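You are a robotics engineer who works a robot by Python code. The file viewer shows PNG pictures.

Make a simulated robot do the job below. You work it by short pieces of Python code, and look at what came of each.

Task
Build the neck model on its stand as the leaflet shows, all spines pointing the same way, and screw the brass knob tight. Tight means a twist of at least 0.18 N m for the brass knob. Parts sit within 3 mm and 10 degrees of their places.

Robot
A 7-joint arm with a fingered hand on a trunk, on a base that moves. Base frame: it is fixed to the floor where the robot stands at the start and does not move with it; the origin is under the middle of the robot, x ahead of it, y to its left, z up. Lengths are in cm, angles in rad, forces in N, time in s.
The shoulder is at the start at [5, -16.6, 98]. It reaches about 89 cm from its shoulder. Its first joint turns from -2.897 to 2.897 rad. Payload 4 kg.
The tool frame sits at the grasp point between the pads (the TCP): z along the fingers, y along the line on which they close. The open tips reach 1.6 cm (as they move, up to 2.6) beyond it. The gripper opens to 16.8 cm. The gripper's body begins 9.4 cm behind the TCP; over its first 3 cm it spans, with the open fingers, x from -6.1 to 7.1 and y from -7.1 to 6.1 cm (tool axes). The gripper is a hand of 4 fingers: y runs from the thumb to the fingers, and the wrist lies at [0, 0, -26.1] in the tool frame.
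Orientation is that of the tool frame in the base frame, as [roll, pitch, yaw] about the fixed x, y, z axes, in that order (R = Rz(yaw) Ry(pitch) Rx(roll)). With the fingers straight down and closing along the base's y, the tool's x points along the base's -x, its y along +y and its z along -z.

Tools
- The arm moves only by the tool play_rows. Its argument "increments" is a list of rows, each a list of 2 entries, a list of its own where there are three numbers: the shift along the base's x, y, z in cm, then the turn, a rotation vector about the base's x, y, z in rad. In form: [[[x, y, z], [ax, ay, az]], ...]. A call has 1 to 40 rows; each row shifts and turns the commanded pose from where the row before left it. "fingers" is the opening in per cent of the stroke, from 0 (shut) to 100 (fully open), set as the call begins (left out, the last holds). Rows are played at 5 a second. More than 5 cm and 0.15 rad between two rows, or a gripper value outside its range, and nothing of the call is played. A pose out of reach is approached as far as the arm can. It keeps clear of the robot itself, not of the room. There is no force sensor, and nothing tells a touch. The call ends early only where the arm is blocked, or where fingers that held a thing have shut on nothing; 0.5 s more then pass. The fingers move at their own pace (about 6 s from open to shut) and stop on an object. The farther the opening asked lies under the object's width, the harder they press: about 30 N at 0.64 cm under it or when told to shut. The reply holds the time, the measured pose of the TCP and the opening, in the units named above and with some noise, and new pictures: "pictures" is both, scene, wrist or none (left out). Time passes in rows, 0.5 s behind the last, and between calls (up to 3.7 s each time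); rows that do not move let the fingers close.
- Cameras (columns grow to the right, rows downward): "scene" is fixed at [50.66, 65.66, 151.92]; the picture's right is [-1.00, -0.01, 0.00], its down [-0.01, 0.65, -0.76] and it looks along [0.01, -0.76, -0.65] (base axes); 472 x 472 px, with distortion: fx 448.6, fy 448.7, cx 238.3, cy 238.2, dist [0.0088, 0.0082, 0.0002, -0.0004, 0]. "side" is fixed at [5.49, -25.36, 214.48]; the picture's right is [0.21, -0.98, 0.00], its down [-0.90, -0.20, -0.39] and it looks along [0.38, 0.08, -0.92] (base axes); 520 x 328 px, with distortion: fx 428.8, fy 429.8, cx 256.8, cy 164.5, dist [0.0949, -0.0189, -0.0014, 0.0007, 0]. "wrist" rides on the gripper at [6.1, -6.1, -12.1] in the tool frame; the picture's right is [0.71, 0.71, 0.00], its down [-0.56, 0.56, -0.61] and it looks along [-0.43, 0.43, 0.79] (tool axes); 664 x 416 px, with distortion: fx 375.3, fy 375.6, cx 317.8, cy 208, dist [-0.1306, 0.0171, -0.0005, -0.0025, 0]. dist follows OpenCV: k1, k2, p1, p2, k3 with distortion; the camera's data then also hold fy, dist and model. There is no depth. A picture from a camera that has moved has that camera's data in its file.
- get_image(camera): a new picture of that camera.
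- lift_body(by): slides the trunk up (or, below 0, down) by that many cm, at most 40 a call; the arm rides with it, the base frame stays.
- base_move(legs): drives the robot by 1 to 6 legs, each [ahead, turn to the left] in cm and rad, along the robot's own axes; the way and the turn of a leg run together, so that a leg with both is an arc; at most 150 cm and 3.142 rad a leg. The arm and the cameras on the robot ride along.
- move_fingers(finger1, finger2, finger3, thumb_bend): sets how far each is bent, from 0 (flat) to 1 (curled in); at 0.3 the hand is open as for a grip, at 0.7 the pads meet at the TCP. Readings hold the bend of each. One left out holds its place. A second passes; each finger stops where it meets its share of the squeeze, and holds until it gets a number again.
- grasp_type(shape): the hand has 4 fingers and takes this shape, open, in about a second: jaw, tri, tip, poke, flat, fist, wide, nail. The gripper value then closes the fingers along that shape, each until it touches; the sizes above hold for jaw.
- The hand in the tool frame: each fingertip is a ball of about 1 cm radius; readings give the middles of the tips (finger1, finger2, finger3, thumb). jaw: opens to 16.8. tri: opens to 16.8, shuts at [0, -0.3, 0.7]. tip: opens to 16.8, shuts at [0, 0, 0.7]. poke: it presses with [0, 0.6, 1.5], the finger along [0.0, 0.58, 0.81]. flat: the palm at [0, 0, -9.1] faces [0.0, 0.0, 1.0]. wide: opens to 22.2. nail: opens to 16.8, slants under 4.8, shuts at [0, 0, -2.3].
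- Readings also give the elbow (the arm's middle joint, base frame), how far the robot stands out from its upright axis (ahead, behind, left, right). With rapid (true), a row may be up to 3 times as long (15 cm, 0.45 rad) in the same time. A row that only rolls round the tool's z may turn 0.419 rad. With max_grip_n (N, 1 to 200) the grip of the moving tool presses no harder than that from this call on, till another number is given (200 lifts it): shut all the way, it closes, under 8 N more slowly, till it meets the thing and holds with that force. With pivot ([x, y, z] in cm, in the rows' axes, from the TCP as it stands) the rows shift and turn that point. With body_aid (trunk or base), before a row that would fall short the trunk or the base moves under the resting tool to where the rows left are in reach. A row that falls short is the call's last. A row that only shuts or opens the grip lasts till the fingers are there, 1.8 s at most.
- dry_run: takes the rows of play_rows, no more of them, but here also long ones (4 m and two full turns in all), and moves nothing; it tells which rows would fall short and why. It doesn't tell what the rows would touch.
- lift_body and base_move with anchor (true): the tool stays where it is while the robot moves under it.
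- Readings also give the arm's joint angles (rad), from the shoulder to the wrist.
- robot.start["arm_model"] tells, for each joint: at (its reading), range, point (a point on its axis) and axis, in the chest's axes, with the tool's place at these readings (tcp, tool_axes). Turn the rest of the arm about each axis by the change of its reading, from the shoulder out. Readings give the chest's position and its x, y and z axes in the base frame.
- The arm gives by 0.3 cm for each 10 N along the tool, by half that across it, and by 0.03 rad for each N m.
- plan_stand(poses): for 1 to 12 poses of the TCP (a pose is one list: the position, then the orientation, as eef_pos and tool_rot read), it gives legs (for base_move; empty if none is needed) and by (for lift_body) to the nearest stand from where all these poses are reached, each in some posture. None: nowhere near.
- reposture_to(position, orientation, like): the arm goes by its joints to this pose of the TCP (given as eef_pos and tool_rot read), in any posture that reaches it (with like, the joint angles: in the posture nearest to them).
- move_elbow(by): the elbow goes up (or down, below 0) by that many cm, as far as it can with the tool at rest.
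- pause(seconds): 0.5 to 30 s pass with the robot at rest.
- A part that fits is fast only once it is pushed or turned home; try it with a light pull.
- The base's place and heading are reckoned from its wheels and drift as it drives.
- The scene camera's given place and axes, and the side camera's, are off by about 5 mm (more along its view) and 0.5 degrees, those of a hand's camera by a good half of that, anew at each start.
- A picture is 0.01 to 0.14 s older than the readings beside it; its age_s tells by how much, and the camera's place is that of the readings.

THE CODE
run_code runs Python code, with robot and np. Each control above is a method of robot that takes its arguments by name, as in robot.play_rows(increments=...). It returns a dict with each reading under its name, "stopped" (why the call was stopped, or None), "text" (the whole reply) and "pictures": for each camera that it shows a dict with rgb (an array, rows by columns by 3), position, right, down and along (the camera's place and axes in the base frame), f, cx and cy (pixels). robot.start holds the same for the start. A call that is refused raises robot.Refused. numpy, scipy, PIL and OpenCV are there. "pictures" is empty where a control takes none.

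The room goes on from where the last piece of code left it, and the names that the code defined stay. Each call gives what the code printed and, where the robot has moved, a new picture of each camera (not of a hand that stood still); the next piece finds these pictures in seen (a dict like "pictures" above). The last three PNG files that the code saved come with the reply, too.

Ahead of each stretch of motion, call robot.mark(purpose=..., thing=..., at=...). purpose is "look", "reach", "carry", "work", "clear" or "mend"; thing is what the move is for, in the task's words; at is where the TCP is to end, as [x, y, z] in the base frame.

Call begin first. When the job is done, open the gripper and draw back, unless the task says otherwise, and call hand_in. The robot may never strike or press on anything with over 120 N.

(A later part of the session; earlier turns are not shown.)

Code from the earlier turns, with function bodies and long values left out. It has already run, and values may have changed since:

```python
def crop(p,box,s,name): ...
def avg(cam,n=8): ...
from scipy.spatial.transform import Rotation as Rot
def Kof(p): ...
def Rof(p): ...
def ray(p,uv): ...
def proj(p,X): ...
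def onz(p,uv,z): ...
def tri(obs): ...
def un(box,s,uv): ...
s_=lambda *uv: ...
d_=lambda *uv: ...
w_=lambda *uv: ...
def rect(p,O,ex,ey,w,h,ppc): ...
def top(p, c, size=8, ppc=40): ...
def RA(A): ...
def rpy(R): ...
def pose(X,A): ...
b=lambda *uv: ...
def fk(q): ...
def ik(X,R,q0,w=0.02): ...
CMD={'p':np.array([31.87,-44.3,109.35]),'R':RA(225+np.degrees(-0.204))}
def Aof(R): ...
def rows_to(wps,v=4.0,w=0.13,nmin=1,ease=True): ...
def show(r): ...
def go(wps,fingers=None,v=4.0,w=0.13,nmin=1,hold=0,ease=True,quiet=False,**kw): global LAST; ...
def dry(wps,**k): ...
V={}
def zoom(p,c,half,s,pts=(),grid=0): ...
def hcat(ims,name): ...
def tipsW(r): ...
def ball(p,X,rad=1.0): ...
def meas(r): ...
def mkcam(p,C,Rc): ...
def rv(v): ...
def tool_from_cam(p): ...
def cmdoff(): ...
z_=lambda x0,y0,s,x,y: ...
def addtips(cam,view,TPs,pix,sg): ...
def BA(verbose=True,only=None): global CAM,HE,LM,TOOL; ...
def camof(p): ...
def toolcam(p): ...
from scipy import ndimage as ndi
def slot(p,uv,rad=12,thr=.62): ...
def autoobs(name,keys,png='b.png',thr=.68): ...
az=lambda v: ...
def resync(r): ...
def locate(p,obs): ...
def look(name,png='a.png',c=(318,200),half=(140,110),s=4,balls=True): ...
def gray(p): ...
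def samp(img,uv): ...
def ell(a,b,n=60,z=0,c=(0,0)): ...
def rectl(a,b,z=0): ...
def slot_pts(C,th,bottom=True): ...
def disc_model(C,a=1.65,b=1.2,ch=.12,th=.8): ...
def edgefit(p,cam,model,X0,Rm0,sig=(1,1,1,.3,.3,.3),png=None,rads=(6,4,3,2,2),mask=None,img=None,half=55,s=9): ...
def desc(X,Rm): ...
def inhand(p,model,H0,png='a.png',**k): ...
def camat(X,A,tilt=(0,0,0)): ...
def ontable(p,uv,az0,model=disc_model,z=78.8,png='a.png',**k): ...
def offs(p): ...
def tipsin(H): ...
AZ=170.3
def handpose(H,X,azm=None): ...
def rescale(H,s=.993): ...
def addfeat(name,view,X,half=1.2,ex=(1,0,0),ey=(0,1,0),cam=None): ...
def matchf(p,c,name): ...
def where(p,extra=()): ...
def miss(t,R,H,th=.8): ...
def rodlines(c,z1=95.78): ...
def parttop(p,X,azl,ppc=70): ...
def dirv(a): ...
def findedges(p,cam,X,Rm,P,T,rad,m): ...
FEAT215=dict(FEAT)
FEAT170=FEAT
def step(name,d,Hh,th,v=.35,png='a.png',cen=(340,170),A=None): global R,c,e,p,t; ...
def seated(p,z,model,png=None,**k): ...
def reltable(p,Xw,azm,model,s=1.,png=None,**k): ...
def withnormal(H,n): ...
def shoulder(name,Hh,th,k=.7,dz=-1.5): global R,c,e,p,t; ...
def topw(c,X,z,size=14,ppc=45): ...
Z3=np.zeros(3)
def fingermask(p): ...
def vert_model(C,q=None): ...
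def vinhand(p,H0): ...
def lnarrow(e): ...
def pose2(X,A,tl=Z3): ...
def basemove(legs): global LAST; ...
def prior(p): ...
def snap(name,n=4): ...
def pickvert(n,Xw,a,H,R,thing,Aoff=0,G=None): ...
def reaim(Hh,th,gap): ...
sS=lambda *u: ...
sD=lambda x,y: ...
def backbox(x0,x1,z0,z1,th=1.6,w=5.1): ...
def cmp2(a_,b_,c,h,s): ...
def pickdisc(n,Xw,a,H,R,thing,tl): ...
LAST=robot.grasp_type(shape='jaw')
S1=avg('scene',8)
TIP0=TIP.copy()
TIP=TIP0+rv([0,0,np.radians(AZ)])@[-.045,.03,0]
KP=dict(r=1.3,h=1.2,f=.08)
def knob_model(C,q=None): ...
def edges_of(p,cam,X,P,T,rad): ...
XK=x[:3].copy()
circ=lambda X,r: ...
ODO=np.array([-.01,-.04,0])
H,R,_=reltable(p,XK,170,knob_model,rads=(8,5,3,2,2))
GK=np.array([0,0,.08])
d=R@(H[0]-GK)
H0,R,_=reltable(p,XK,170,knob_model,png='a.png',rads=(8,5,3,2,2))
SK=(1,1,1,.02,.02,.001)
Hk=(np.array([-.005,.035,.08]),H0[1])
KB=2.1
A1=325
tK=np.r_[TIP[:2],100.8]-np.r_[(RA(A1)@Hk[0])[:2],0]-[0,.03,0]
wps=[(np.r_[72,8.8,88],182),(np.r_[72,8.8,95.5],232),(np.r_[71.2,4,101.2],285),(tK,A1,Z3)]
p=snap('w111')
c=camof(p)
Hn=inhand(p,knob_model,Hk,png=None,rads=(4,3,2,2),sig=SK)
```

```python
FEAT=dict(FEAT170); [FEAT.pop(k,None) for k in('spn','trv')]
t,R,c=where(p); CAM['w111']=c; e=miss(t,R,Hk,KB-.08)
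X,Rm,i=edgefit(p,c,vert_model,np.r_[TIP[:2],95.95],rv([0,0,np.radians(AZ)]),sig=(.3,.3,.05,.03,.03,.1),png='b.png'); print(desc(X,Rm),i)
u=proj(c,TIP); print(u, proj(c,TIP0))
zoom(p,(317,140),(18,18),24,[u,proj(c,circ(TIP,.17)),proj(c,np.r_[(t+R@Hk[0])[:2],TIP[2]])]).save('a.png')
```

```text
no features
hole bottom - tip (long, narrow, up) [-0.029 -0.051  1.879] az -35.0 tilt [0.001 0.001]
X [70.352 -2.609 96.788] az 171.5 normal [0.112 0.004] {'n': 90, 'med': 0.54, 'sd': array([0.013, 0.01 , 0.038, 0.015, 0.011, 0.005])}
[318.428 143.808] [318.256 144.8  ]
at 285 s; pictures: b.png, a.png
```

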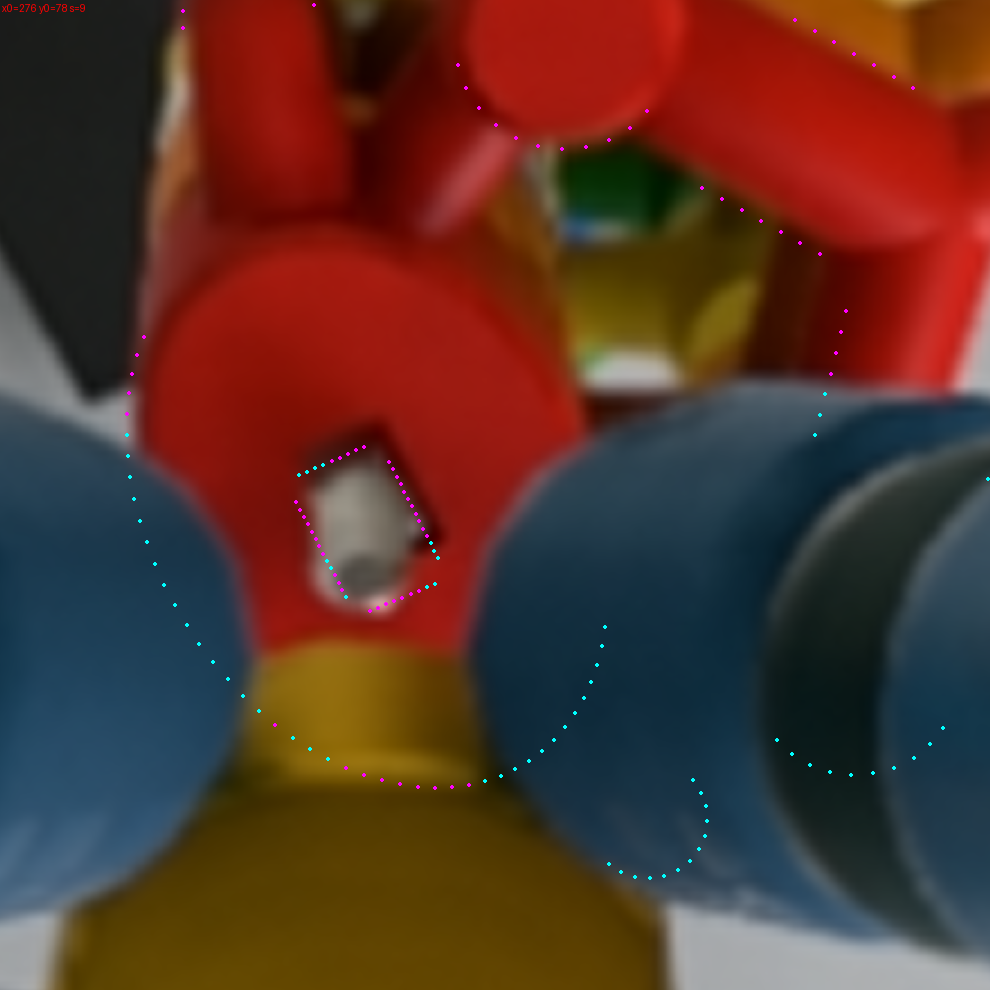

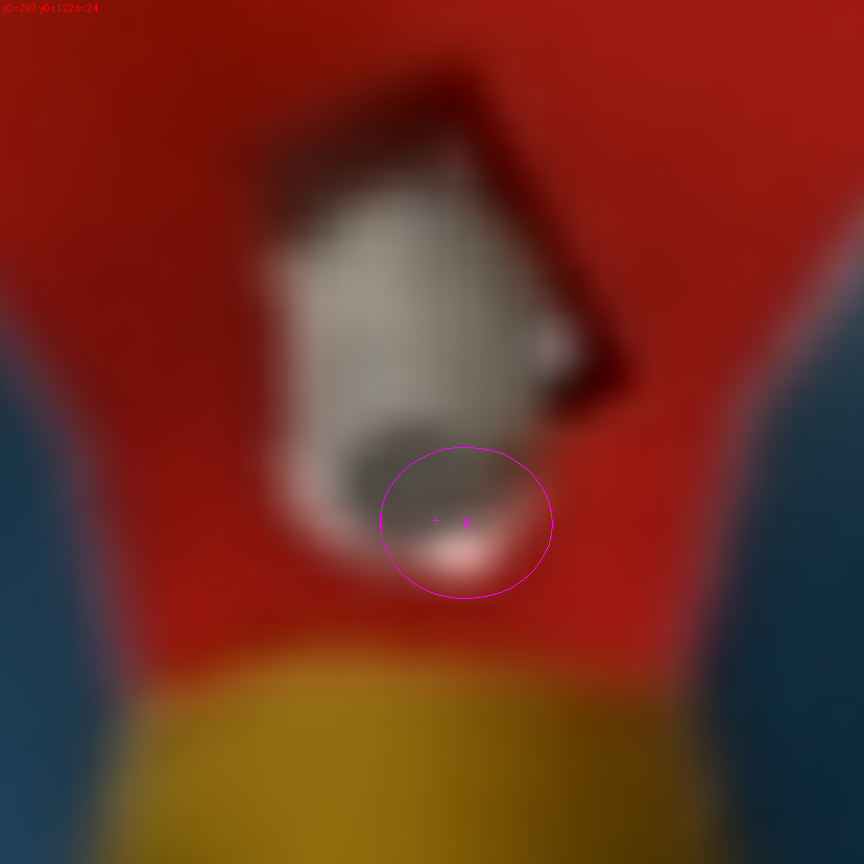

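```python
t,R,c=locate(p,[(TIP,np.array([316.3,142.3]))]); print(t,t-prior(p)[0])
for k in FEAT170: print(k,proj(c,FEAT170[k][2]))
hcat([zoom(p,proj(c,FEAT170[k][2]),(14,14),12,[proj(c,FEAT170[k][2])]) for k in('c3','c4','c2')],'b.png')
ODO=ODO+np.r_[(t-prior(p)[0])[:2],0]*.7; p['odo']=ODO.copy()
t,R,c=locate(p,[(TIP,np.array([316.3,142.3]))]); CAM['w111']=c
FEAT={}; FEAT325=FEAT
addfeat('c3','w111',FEAT170['c3'][2],half=.9); addfeat('c4','w111',FEAT170['c4'][2])
addfeat('plate','w111',onz(c,[612,70],79.6),half=1.2)
addfeat('pillar','w111',onz(c,[339.5,81.5],95.95),half=.8)
addfeat('spine','w111',onz(c,[406,76],93.6),half=.8)
t,R,c=where(p); e=miss(t,R,Hk,KB-.08); print('t-cmd',t-CMD['p'])
def kstate(name,png='a.png'):
    global p,t,R,c,e,Hn
    p=snap(name); t,R,c=where(p); CAM[name]=c; e=miss(t,R,Hk,KB-.08); print('t-cmd',t-CMD['p'],'rot',Rot.from_matrix(R@CMD['R'].T).as_rotvec())
    Hn=inhand(p,knob_model,Hk,png=None,rads=(4,3,2,2),sig=SK,mask=np.zeros((416,664))+KMASK); print('knob px',proj(toolcam(p),Hn[0]))
    if png: zoom(p,(318,150),(80,85),6,[proj(toolcam(p),Hk[0]+circ(Z3,1.345)@Hk[1].T)]).save(png)
KMASK=np.zeros((416,664)); KMASK[:182,:306]=1; KMASK[:182,327:]=1
kstate('w111b',None)
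xy=CMD['p'][:2]-e[:2]; z0=CMD['p'][2]-e[2]; print('touch z',z0)
go([(np.r_[xy,z0+.5],A1),(np.r_[xy,z0-.25],A1)],v=.4)
kstate('w112')
```

```text
[ 70.001  -2.475 100.85 ] [-0.104 -0.045  0.032]
c3 [224.192  15.991]
c4 [382.046 -64.036]
c2 [285.747 123.112]
plate [ 599.274 -112.439]
plate2 [615.687 -80.874]
spn [384.339  41.337]
trv [340.913 117.18 ]
feat [('plate', [-0.0, 0.0]), ('pillar', [-0.0, 0.0]), ('spine', [0.0, -0.0])] t [ 69.991  -2.474 100.834] prior d [-0.041 -0.012  0.015]
hole bottom - tip (long, narrow, up) [0.077 0.012 1.895] az -35.0 tilt [0.001 0.001]
t-cmd [-0.075  0.033  0.034]
feat [('plate', [-0.0, 0.0]), ('pillar', [-0.0, 0.0]), ('spine', [0.0, -0.0])] t [ 69.991  -2.474 100.834] prior d [-0.041 -0.012  0.016]
hole bottom - tip (long, narrow, up) [0.077 0.012 1.895] az -35.0 tilt [0.001 0.001]
t-cmd [-0.075  0.033  0.034] rot [-0.     0.003  0.001]
in tool [-0.064  0.032  0.086] axis [ 0.708 -0.706 -0.007] normal [-0.038 -0.029 -0.999] 56 0.13
knob px [315.466 192.929]
touch z 98.90479403731136
t 287.2 stop None pos [70.27, -2.35, 98.78] err [0.13 0.16 0.13] rerr [-0.001  0.006 -0.002] A 324.9 w 2.44
  q [0.754, -1.429, 0.808, 0.77, -0.546, 1.567, -2.3] chestz 105.9 tips [[2.09, 0.0, 0.74], [0.02, 2.17, 0.62], [-1.95, -0.01, 0.62], [0.01, -1.96, 0.56]] bend [0.65, 0.65, 0.65, 0.64]
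feat [('c3', [0.1, -0.0]), ('plate', [-0.1, -0.1])] t [70.111 -2.442 98.659] prior d [-0.004 -0.045 -0.066]
hole bottom - tip (long, narrow, up) [-0.031 -0.037 -0.279] az -35.2 tilt [0.004 0.002]
t-cmd [-0.032  0.066  0.005] rot [-0.002  0.006 -0.002]
in tool [-0.039  0.046  0.096] axis [ 0.708 -0.706 -0.001] normal [-0.014 -0.013 -1.   ] 58 0.17
knob px [316.175 192.623]
at 287 s; pictures: scene, wrist, side, b.png, a.png
```

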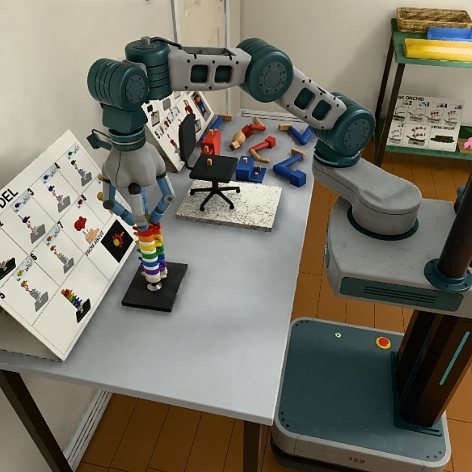

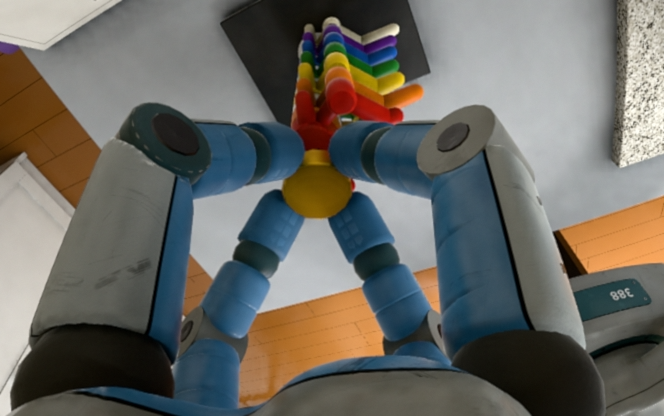

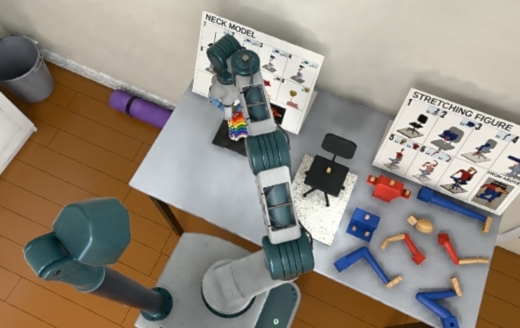

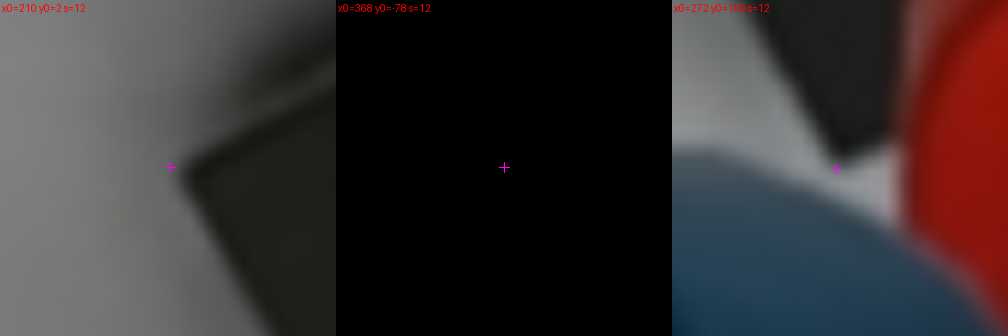

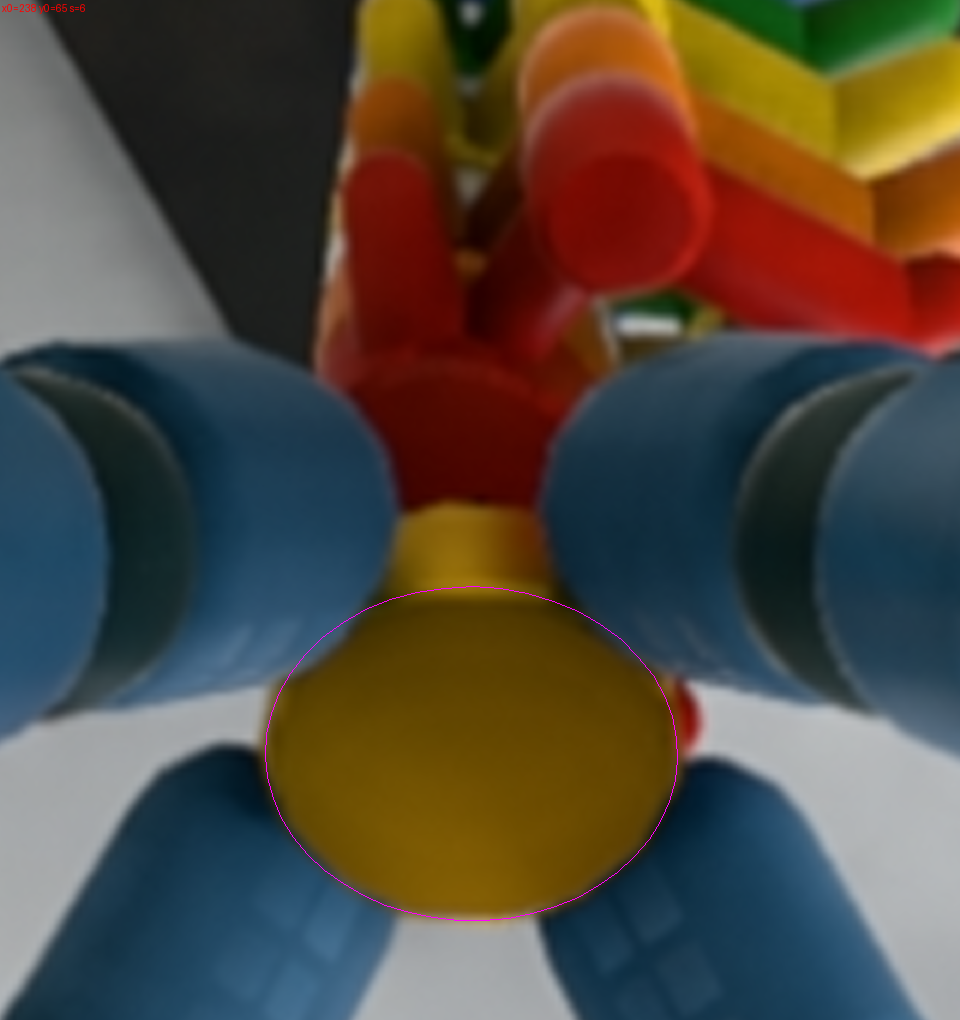

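```python
c=CAM['w112']
FEAT={}; FEAT325=FEAT
addfeat('c3','w112',FEAT170['c3'][2],half=.9); addfeat('c1','w112',onz(c,[430,72],78.9),half=.7)
addfeat('plate','w112',onz(c,[630,70],79.6),half=1.0); addfeat('plate2','w112',onz(c,[628,150],79.6),half=1.0)
addfeat('pillar','w112',onz(c,[341,101],95.95),half=.8)
addfeat('spine','w112',onz(c,[416,92],93.6),half=.7)
addfeat('trv','w112',onz(c,[302,98],95.3),half=.7)
t,R,c=where(p); print(t-CMD['p'])
Sa=avg('scene',8)
go([(CMD['p']+[-.015,-.02,-.25],A1)],v=.15)
kstate('w113',None)
Sb=avg('scene',8)
hcat([zoom(Sa,(146,215),(22,22),14),zoom(Sb,(146,215),(22,22),14)],'b.png')
cmp2(V['w112'],V['w113'],(330,130),(110,100),5).save('a.png')
```

```text
feat [('c3', [-0.0, 0.0]), ('c1', [0.0, 0.0]), ('plate', [0.0, -0.0]), ('plate2', [0.0, -0.0]), ('pillar', [-0.1, 0.1]), ('spine', [-0.1, 0.1]), ('trv', [0.2, -0.2])] t [70.112 -2.444 98.66 ] prior d [-0.003 -0.047 -0.066]
[-0.031  0.065  0.005]
t 288.1 stop None pos [70.13, -2.42, 98.35] err [ 0.    0.11 -0.05] rerr [ 0.001  0.005 -0.002] A 324.9 w 2.42
  q [0.77, -1.443, 0.822, 0.756, -0.552, 1.567, -2.295] chestz 105.9 tips [[2.09, 0.0, 0.74], [0.02, 2.17, 0.62], [-2.12, -0.01, 0.64], [0.01, -1.96, 0.56]] bend [0.65, 0.65, 0.65, 0.64]
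feat [('c3', [0.1, -0.2]), ('c1', [0.1, 0.0]), ('plate', [-0.1, -0.0]), ('plate2', [0.1, -0.1]), ('pillar', [-0.3, 0.2]), ('spine', [0.3, 0.1]), ('trv', [-0.1, -0.2])] t [70.087 -2.48  98.425] prior d [ 0.11  -0.009  0.058]
hole bottom - tip (long, narrow, up) [-0.017  0.004 -0.514] az -35.2 tilt [0.002 0.002]
t-cmd [-0.041  0.048  0.02 ] rot [-0.001  0.004 -0.002]
in tool [-0.06   0.03   0.113] axis [ 0.708 -0.706  0.01 ] normal [-0.018 -0.032 -0.999] 56 0.11
knob px [315.514 192.429]
at 288 s; pictures: scene, wrist, side, b.png, a.png
```

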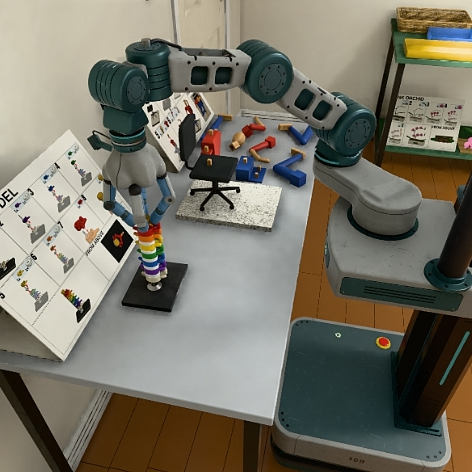

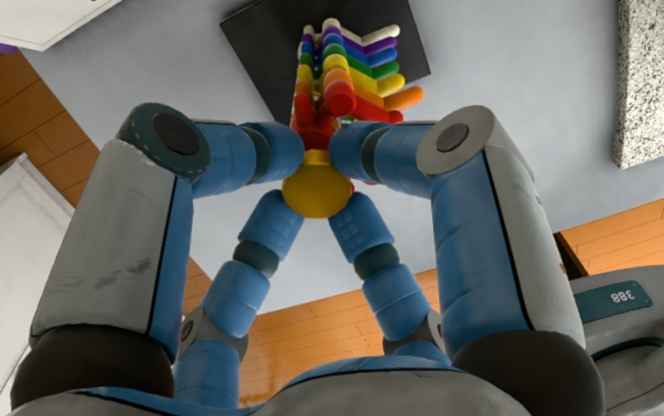

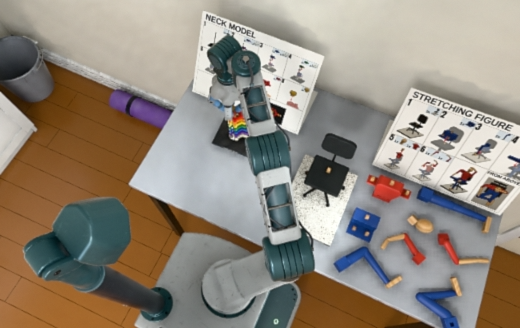

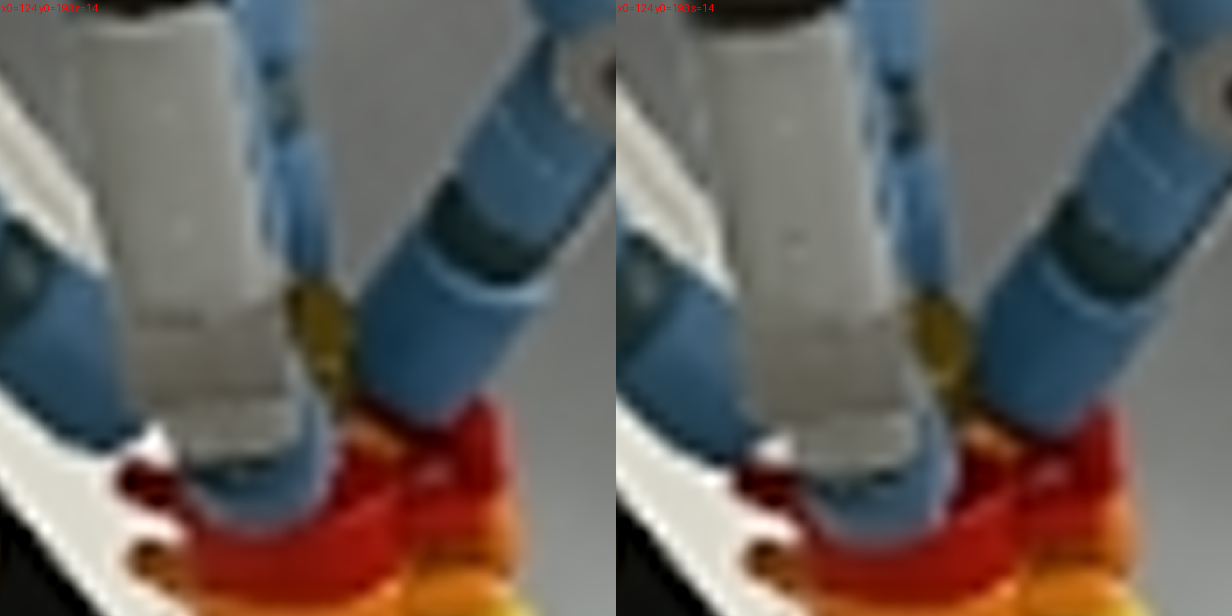

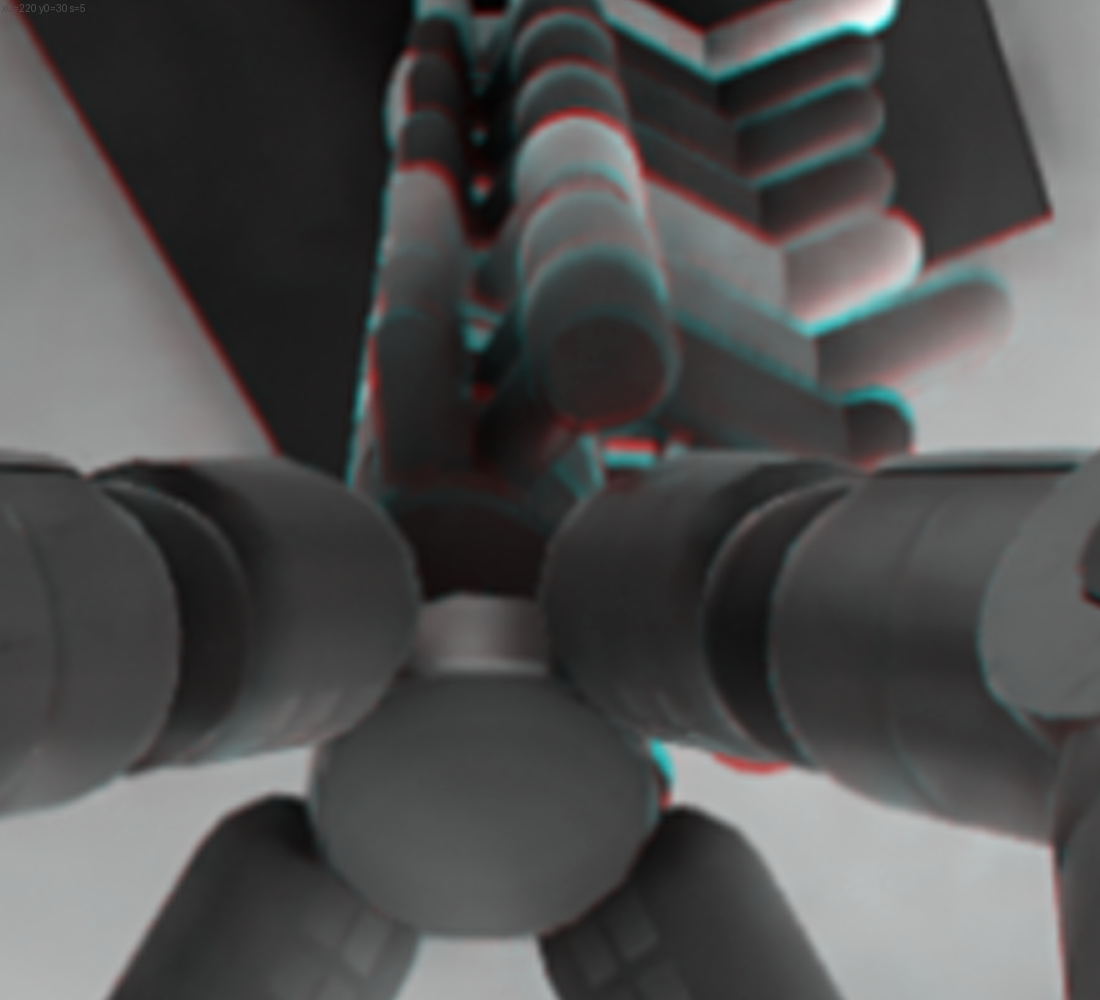

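```python
go([(CMD['p']+[0,0,-.25],A1)],v=.15)
kstate('w114',None)
Sc=avg('scene',8)
cmp2(V['w113'],V['w114'],(330,130),(110,100),5).save('a.png')
```

```text
t 289.1 stop None pos [70.18, -2.38, 98.31] err [0.05 0.15 0.16] rerr [-0.001  0.005 -0.002] A 324.9 w 2.42
  q [0.777, -1.45, 0.833, 0.744, -0.555, 1.567, -2.292] chestz 105.91 tips [[2.08, 0.03, 0.63], [0.02, 2.17, 0.62], [-2.12, -0.01, 0.64], [0.01, -1.96, 0.56]] bend [0.65, 0.65, 0.65, 0.64]
feat [('c3', [0.1, -0.1]), ('c1', [-0.0, 0.0]), ('plate', [-0.0, -0.1]), ('plate2', [0.0, -0.1]), ('pillar', [-0.2, 0.2]), ('spine', [0.1, 0.3]), ('trv', [0.1, -0.4])] t [70.105 -2.451 98.229] prior d [ 0.036  0.022 -0.032]
hole bottom - tip (long, narrow, up) [-0.032 -0.027 -0.71 ] az -35.2 tilt [0.002 0.002]
t-cmd [-0.023  0.077  0.074] rot [-0.002  0.003 -0.002]
in tool [-0.055  0.031  0.065] axis [ 0.708 -0.706 -0.015] normal [-0.03  -0.01  -0.999] 58 0.14
knob px [315.607 193.096]
at 289 s; pictures: scene, wrist, side, a.png
```

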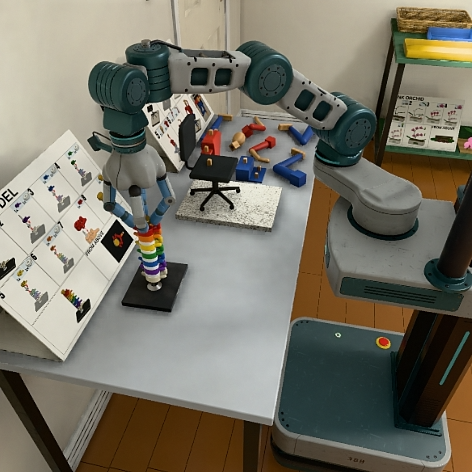

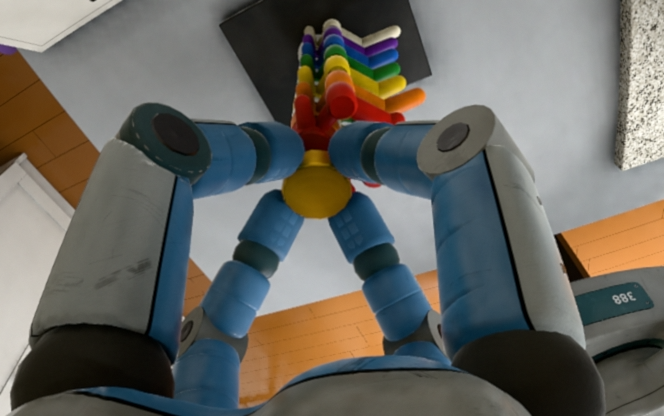

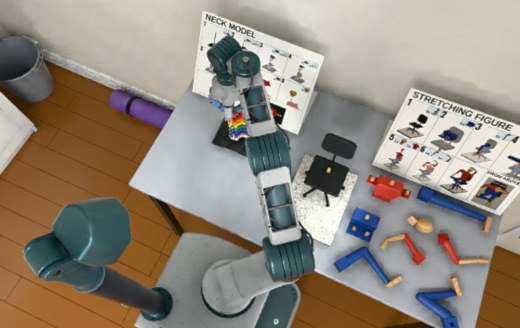

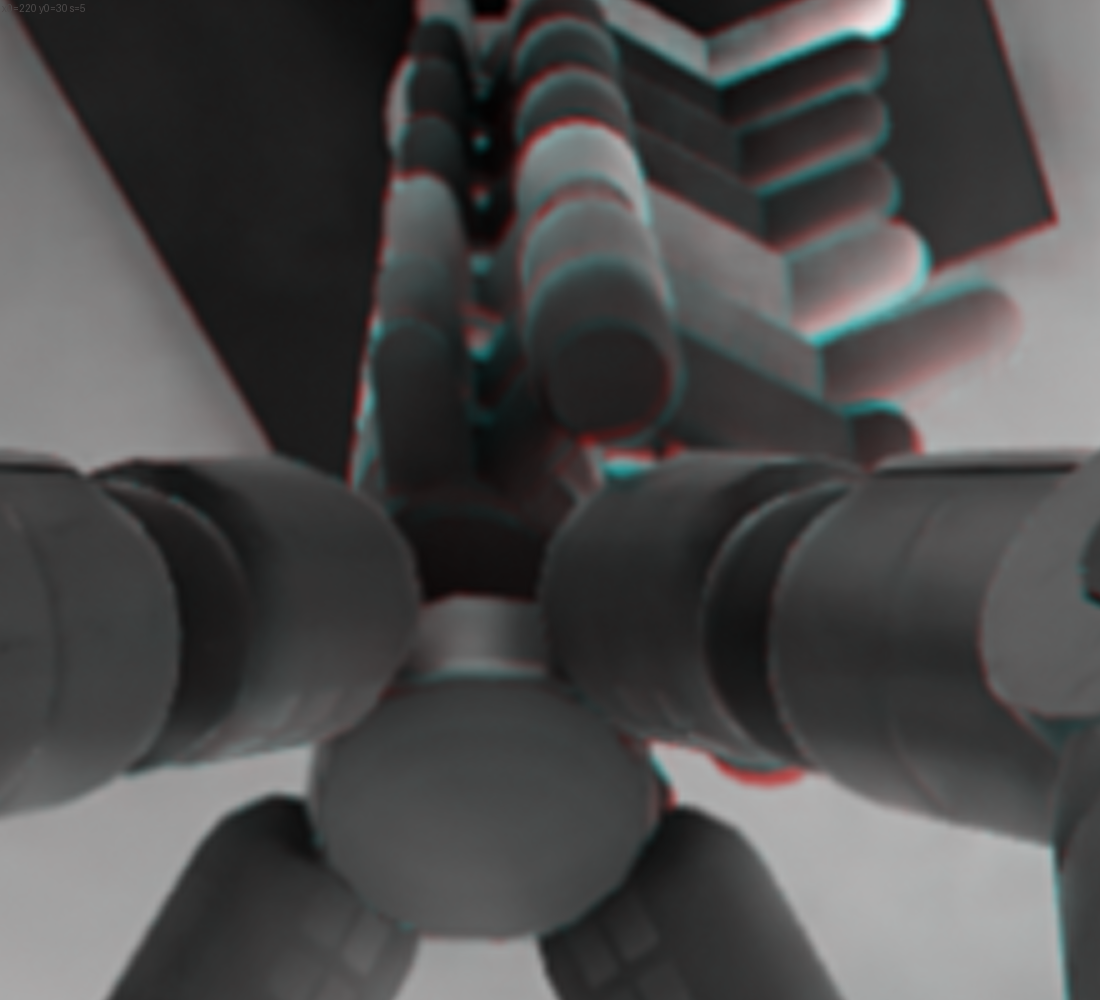

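```python
robot.mark(purpose='work',thing='brass knob',at=[70.07,-2.52,98.0])
CK=np.array([70.07,-2.52])
def kxy(A): return CK-(RA(A)@np.array([-.02,.035,0]))[:2]
z=CMD['p'][2]
wps=[(np.r_[kxy(A_),z-.04-.04*(325-A_)/154],A_) for A_ in (295,265,235,205,171)]
dry(wps,w=.145)
go(wps,w=.145)
FEAT=FEAT170
kstate('w115')
Sd=avg('scene',8); cmp2(S1,Sd,(152,275),(45,50),9).save('b.png')
```

```text
21 every row is in reach
fingertips at the last pose, as now bent (base frame): [[68.8, -0.8, 97.4], [71.7, -1.2, 97.5], [71.2, -4.2, 97.5], [68.4, -3.7, 97.5]]
t 293.8 stop None pos [70.04, -2.57, 98.16] err [ 0.01 -0.05  0.09] rerr [ 0.002 -0.004  0.004] A 171.2 w 2.38
  q [0.724, -1.597, 0.846, 0.719, 0.874, 1.571, -0.84] chestz 105.84 tips [[1.97, -0.04, 0.73], [0.02, 2.17, 0.62], [-2.12, -0.01, 0.64], [0.01, -1.96, 0.56]] bend [0.65, 0.65, 0.65, 0.64]
feat [('c3', [0.1, 0.3]), ('plate', [-0.2, 0.1]), ('plate2', [-0.0, 0.1]), ('spn', [0.2, -0.1])] t [69.969 -2.424 98.232] prior d [0.093 0.111 0.111]
hole bottom - tip (long, narrow, up) [ 0.034 -0.071 -0.706] az 171.1 tilt [-0.004 -0.002]
t-cmd [-0.061  0.101  0.158] rot [ 0.003 -0.006  0.003]
in tool [-0.051  0.084  0.131] axis [ 0.708 -0.706  0.016] normal [ 0.022 -0.001 -1.   ] 58 0.18
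knob px [316.647 192.835]
at 294 s; pictures: scene, wrist, side, a.png, b.png
```

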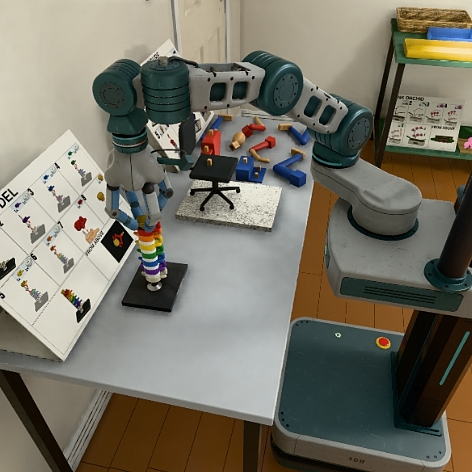

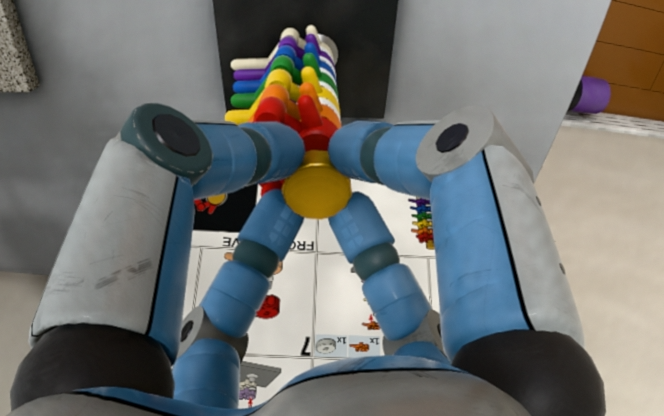

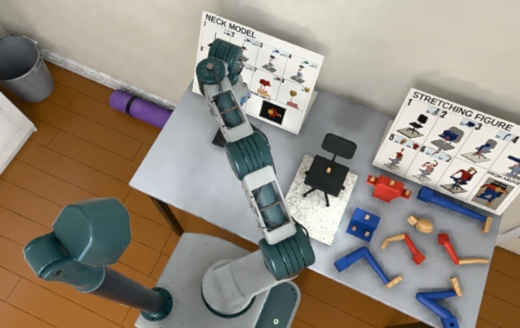

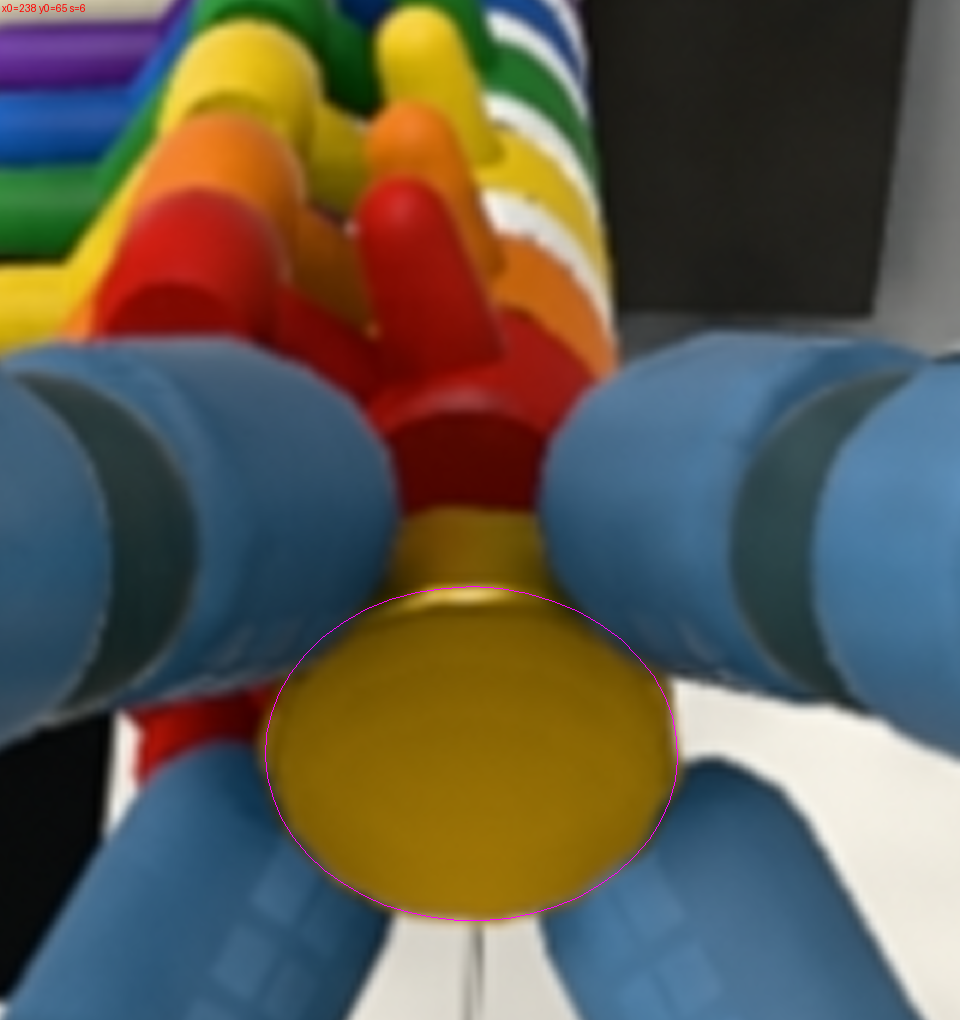

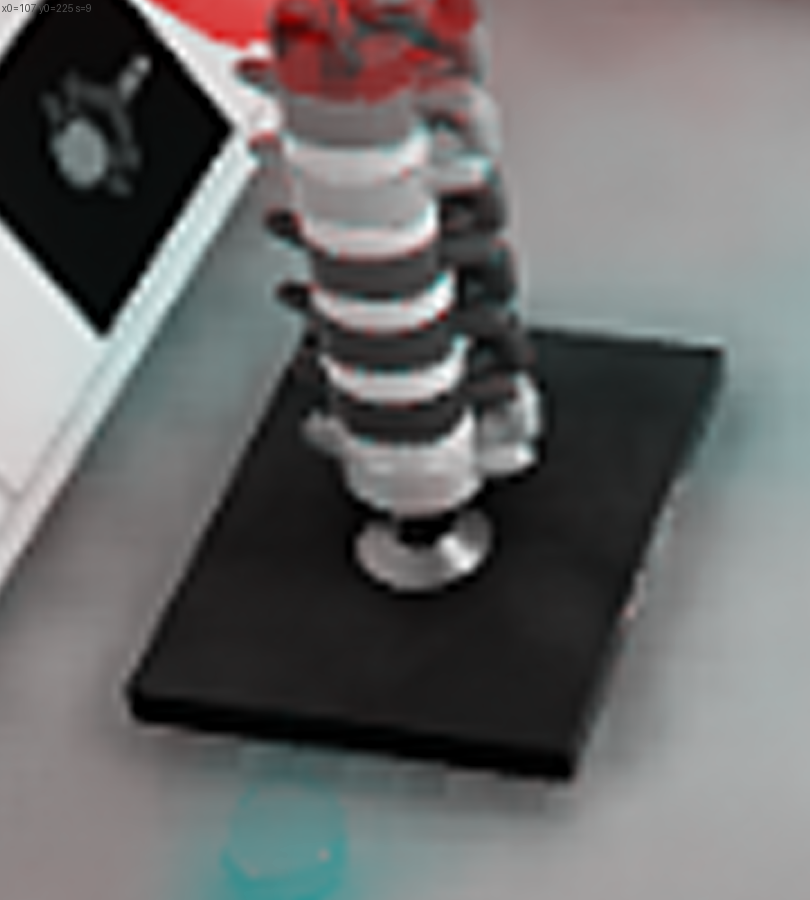

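```python
def facets(q,Hh=None,N=None,plot=False):
    tc=toolcam(q); Hh=Hh or (Hk[0],np.diag([1,-1,-1.]))
    X,Rm,i=edgefit(q,tc,knob_model,Hh[0],np.diag([1,-1,-1.]),rads=(4,3,2,2),sig=SK,mask=KMASK)
    th=np.radians(np.arange(0,360,1.)); n=np.c_[np.cos(th),np.sin(th),0*th]; C=Rm.T@(tc['position']-X)
    far=(n@C-KP['r'])<0; zz=np.where(far,-.04,-KP['h']+.04); rr=np.linspace(1.15,1.5,71)
    P=n[:,None]*rr[None,:,None]+np.c_[0*zz,0*zz,zz][:,None]; U=proj(tc,X+P@Rm.T); g=q['f32']
    I=np.stack([samp(g[...,k],U) for k in range(3)],-1); G=np.linalg.norm(ndi.gaussian_filter1d(I,5,axis=1,order=1,mode='nearest'),axis=2)
    j=G.argmax(1); r=rr[j]; ok=(samp(KMASK,U[np.arange(360),j])<.1)&(abs(r-np.median(r))<.06)&(abs(n@C-KP['r'])>.8)
    out=[]
    for M in ([N] if N else range(10,21)):
        A_=np.c_[np.cos(M*th),np.sin(M*th),1+0*th,np.cos(th),np.sin(th),~far][ok]; s=np.linalg.lstsq(A_,r[ok],rcond=None)[0]
        out.append((M,round(np.hypot(s[0],s[1]),4),round(np.degrees(np.arctan2(s[1],s[0]))/M,1)))
    return out
for k in('w109','w110','w111','w112','w113','w114','w115'): print(k,sorted(facets(V[k]),key=lambda x:-x[1])[:3])
hcat([zoom(V[k],(317,185),(42,42),6) for k in('w110','w114','w115')],'a.png')
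```

```text
w109 [(14, np.float64(0.013), np.float64(2.4)), (10, np.float64(0.0078), np.float64(-12.1)), (15, np.float64(0.007), np.float64(-5.7))]
w110 [(14, np.float64(0.0113), np.float64(2.4)), (15, np.float64(0.0077), np.float64(-7.0)), (17, np.float64(0.0065), np.float64(10.2))]
w111 [(14, np.float64(0.0069), np.float64(0.3)), (15, np.float64(0.0064), np.float64(-7.0)), (19, np.float64(0.0053), np.float64(2.0))]
w112 [(14, np.float64(0.0085), np.float64(2.7)), (10, np.float64(0.0071), np.float64(-7.0)), (15, np.float64(0.0051), np.float64(-6.4))]
w113 [(14, np.float64(0.0087), np.float64(3.0)), (15, np.float64(0.0046), np.float64(-6.8)), (16, np.float64(0.0045), np.float64(8.4))]
w114 [(14, np.float64(0.0081), np.float64(1.3)), (15, np.float64(0.0067), np.float64(-7.1)), (19, np.float64(0.005), np.float64(1.0))]
w115 [(14, np.float64(0.0109), np.float64(1.2)), (10, np.float64(0.0062), np.float64(-9.5)), (11, np.float64(0.006), np.float64(-12.9))]
at 294 s; pictures: a.png
```

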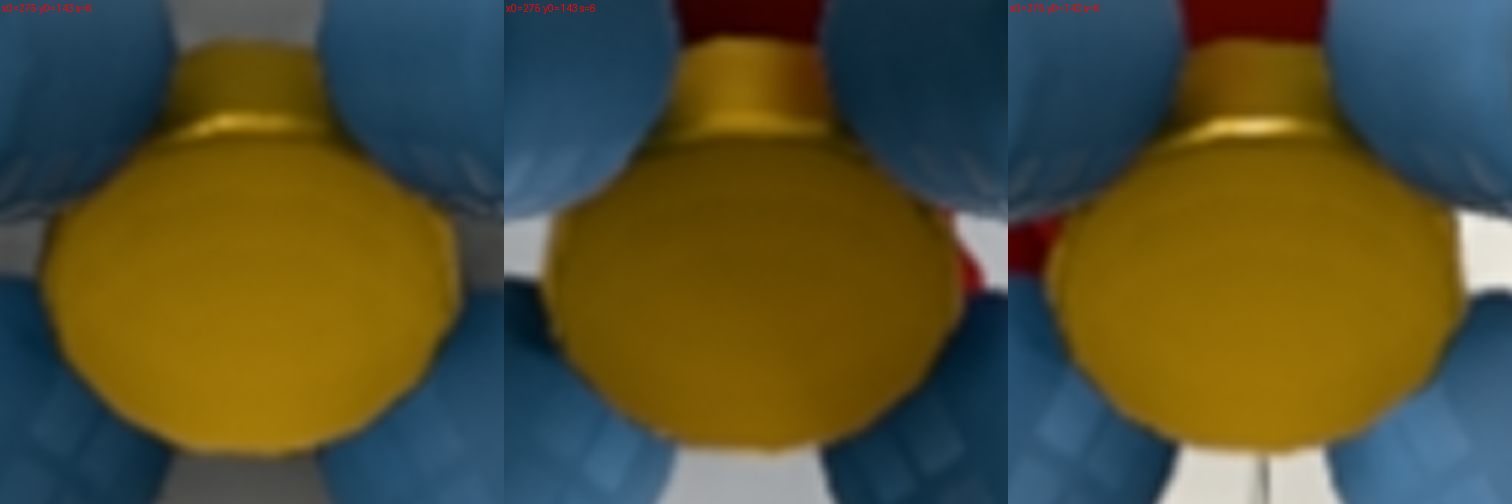

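```python
z=CMD['p'][2]
wps=[(np.r_[kxy(A_),z-.03*(171-A_)/167],A_) for A_ in (140,105,70,35,4)]
dry(wps,w=.145)
go(wps,w=.145)
FEAT=FEAT325
kstate('w116'); print(facets(p,N=14))
Se=avg('scene',8); cmp2(S1,Se,(152,275),(45,50),9).save('b.png')
```

```text
23 every row is in reach
fingertips at the last pose, as now bent (base frame): [[71.7, -3.8, 97.4], [68.7, -4.0, 97.5], [68.5, -1.1, 97.4], [71.4, -0.9, 97.5]]
t 299.2 stop None pos [70.15, -2.39, 98.22] err [0.04 0.12 0.18] rerr [ 0.003  0.    -0.002] A 3.9 w 2.37
  q [0.583, -1.48, 0.843, 0.726, 1.223, 1.573, 1.756] chestz 105.84 tips [[2.1, -0.01, 0.81], [0.02, 2.17, 0.62], [-2.18, -0.03, 0.75], [0.01, -1.96, 0.56]] bend [0.65, 0.65, 0.65, 0.65]
no features
hole bottom - tip (long, narrow, up) [-0.016 -0.051 -0.767] az 3.8 tilt [-0.002 -0.004]
t-cmd [-0.03   0.092  0.127] rot [ 0.003 -0.    -0.001]
in tool [-0.1    0.029  0.155] axis [ 0.708 -0.706  0.02 ] normal [ 0.004 -0.025 -1.   ] 56 0.21
knob px [314.787 192.362]
[(14, np.float64(0.0097), np.float64(-2.3))]
at 300 s; pictures: scene, wrist, side, a.png, b.png
```

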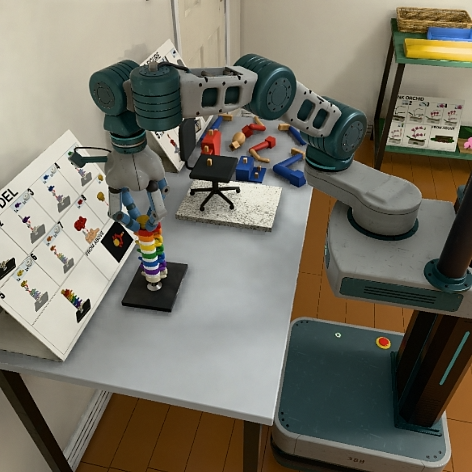

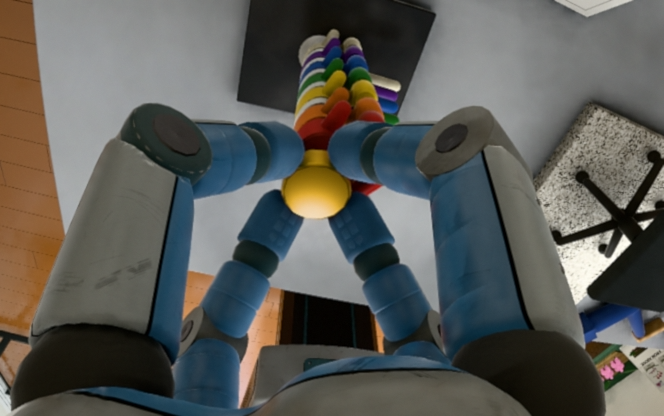

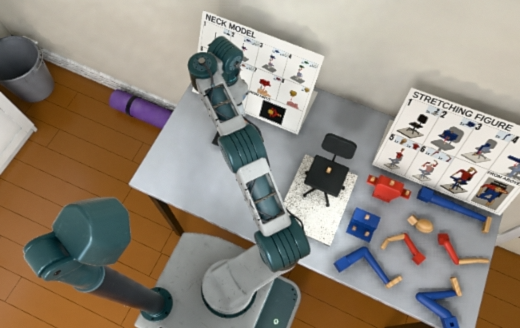

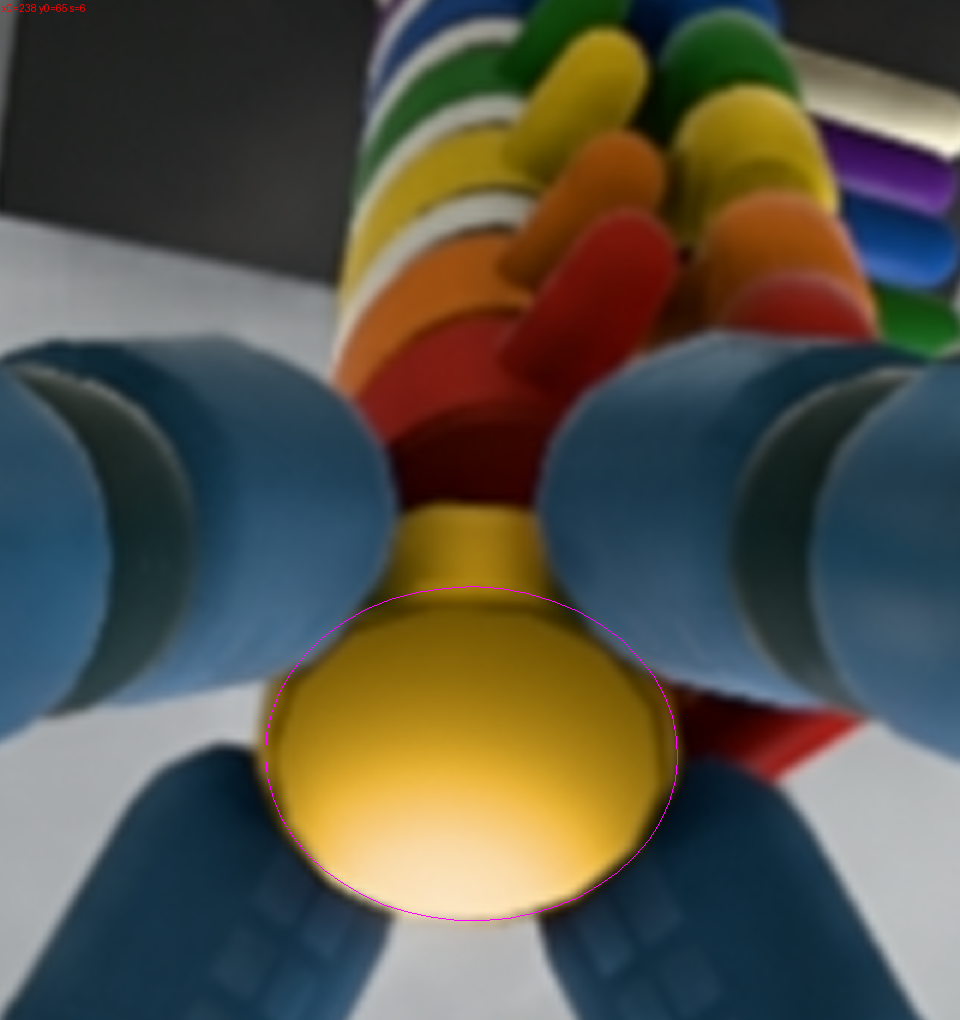

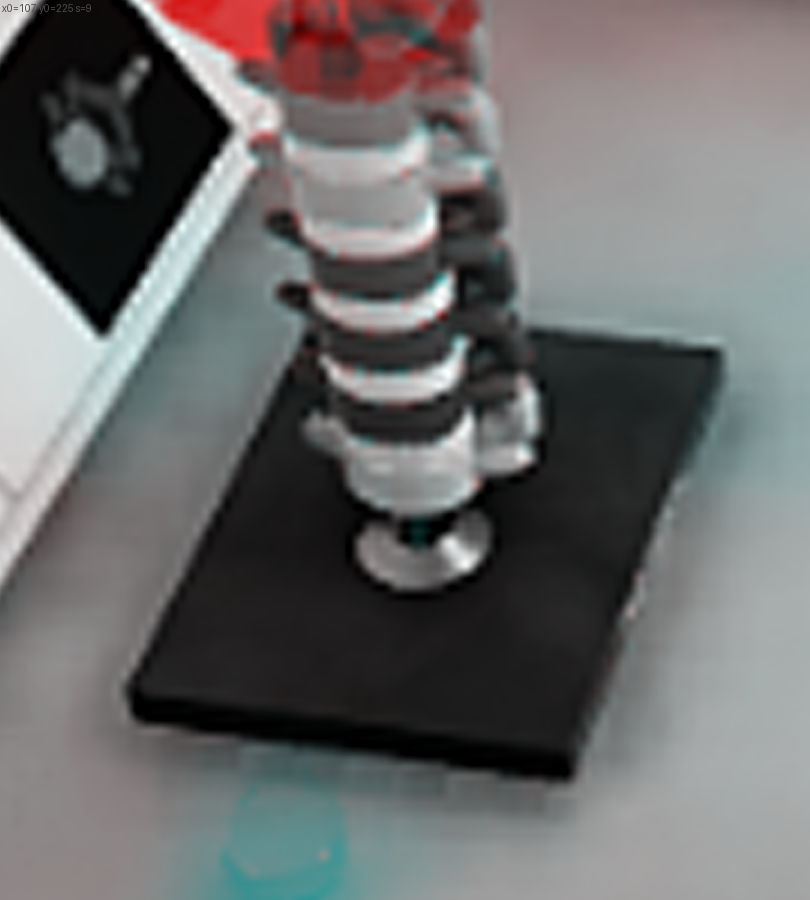

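```python
z=CMD['p'][2]
go([(np.r_[kxy(-35),z-.01],-35)],w=.145)
kstate('w117'); print(facets(p,N=14),facets(V['w114'],N=14))
hcat([zoom(V[k],(317,185),(42,42),6) for k in('w114','w116','w117')],'a.png')
cmp2(V['w114'],V['w117'],(330,130),(110,100),5).save('b.png')
```

```text
t 301.9 stop None pos [70.15, -2.44, 98.19] err [0.04 0.09 0.16] rerr [0.005 0.001 0.003] A 325.2 w 2.39
  q [0.597, -1.492, 0.853, 0.71, 1.229, 1.574, 2.426] chestz 105.91 tips [[2.0, -0.02, 0.7], [-0.02, 2.1, 0.55], [-2.07, -0.02, 0.6], [0.01, -1.96, 0.56]] bend [0.65, 0.65, 0.65, 0.65]
feat [('c3', [0.0, 0.2]), ('c1', [-0.0, 0.0]), ('plate', [-0.1, 0.0]), ('plate2', [-0.1, -0.1]), ('spine', [0.3, 0.0]), ('trv', [-0.2, -0.2])] t [70.117 -2.49  98.14 ] prior d [ 0.113  0.003 -0.032]
hole bottom - tip (long, narrow, up) [-0.054 -0.006 -0.799] az -34.9 tilt [-0.001 -0.005]
t-cmd [0.009 0.044 0.105] rot [0.005 0.001 0.003]
in tool [-0.082  0.007  0.094] axis [ 0.708 -0.706  0.002] normal [-0.027 -0.03  -0.999] 56 0.12
knob px [314.694 192.696]
[(14, np.float64(0.0078), np.float64(3.1))] [(14, np.float64(0.0081), np.float64(1.3))]
at 302 s; pictures: scene, wrist, side, a.png, b.png
```

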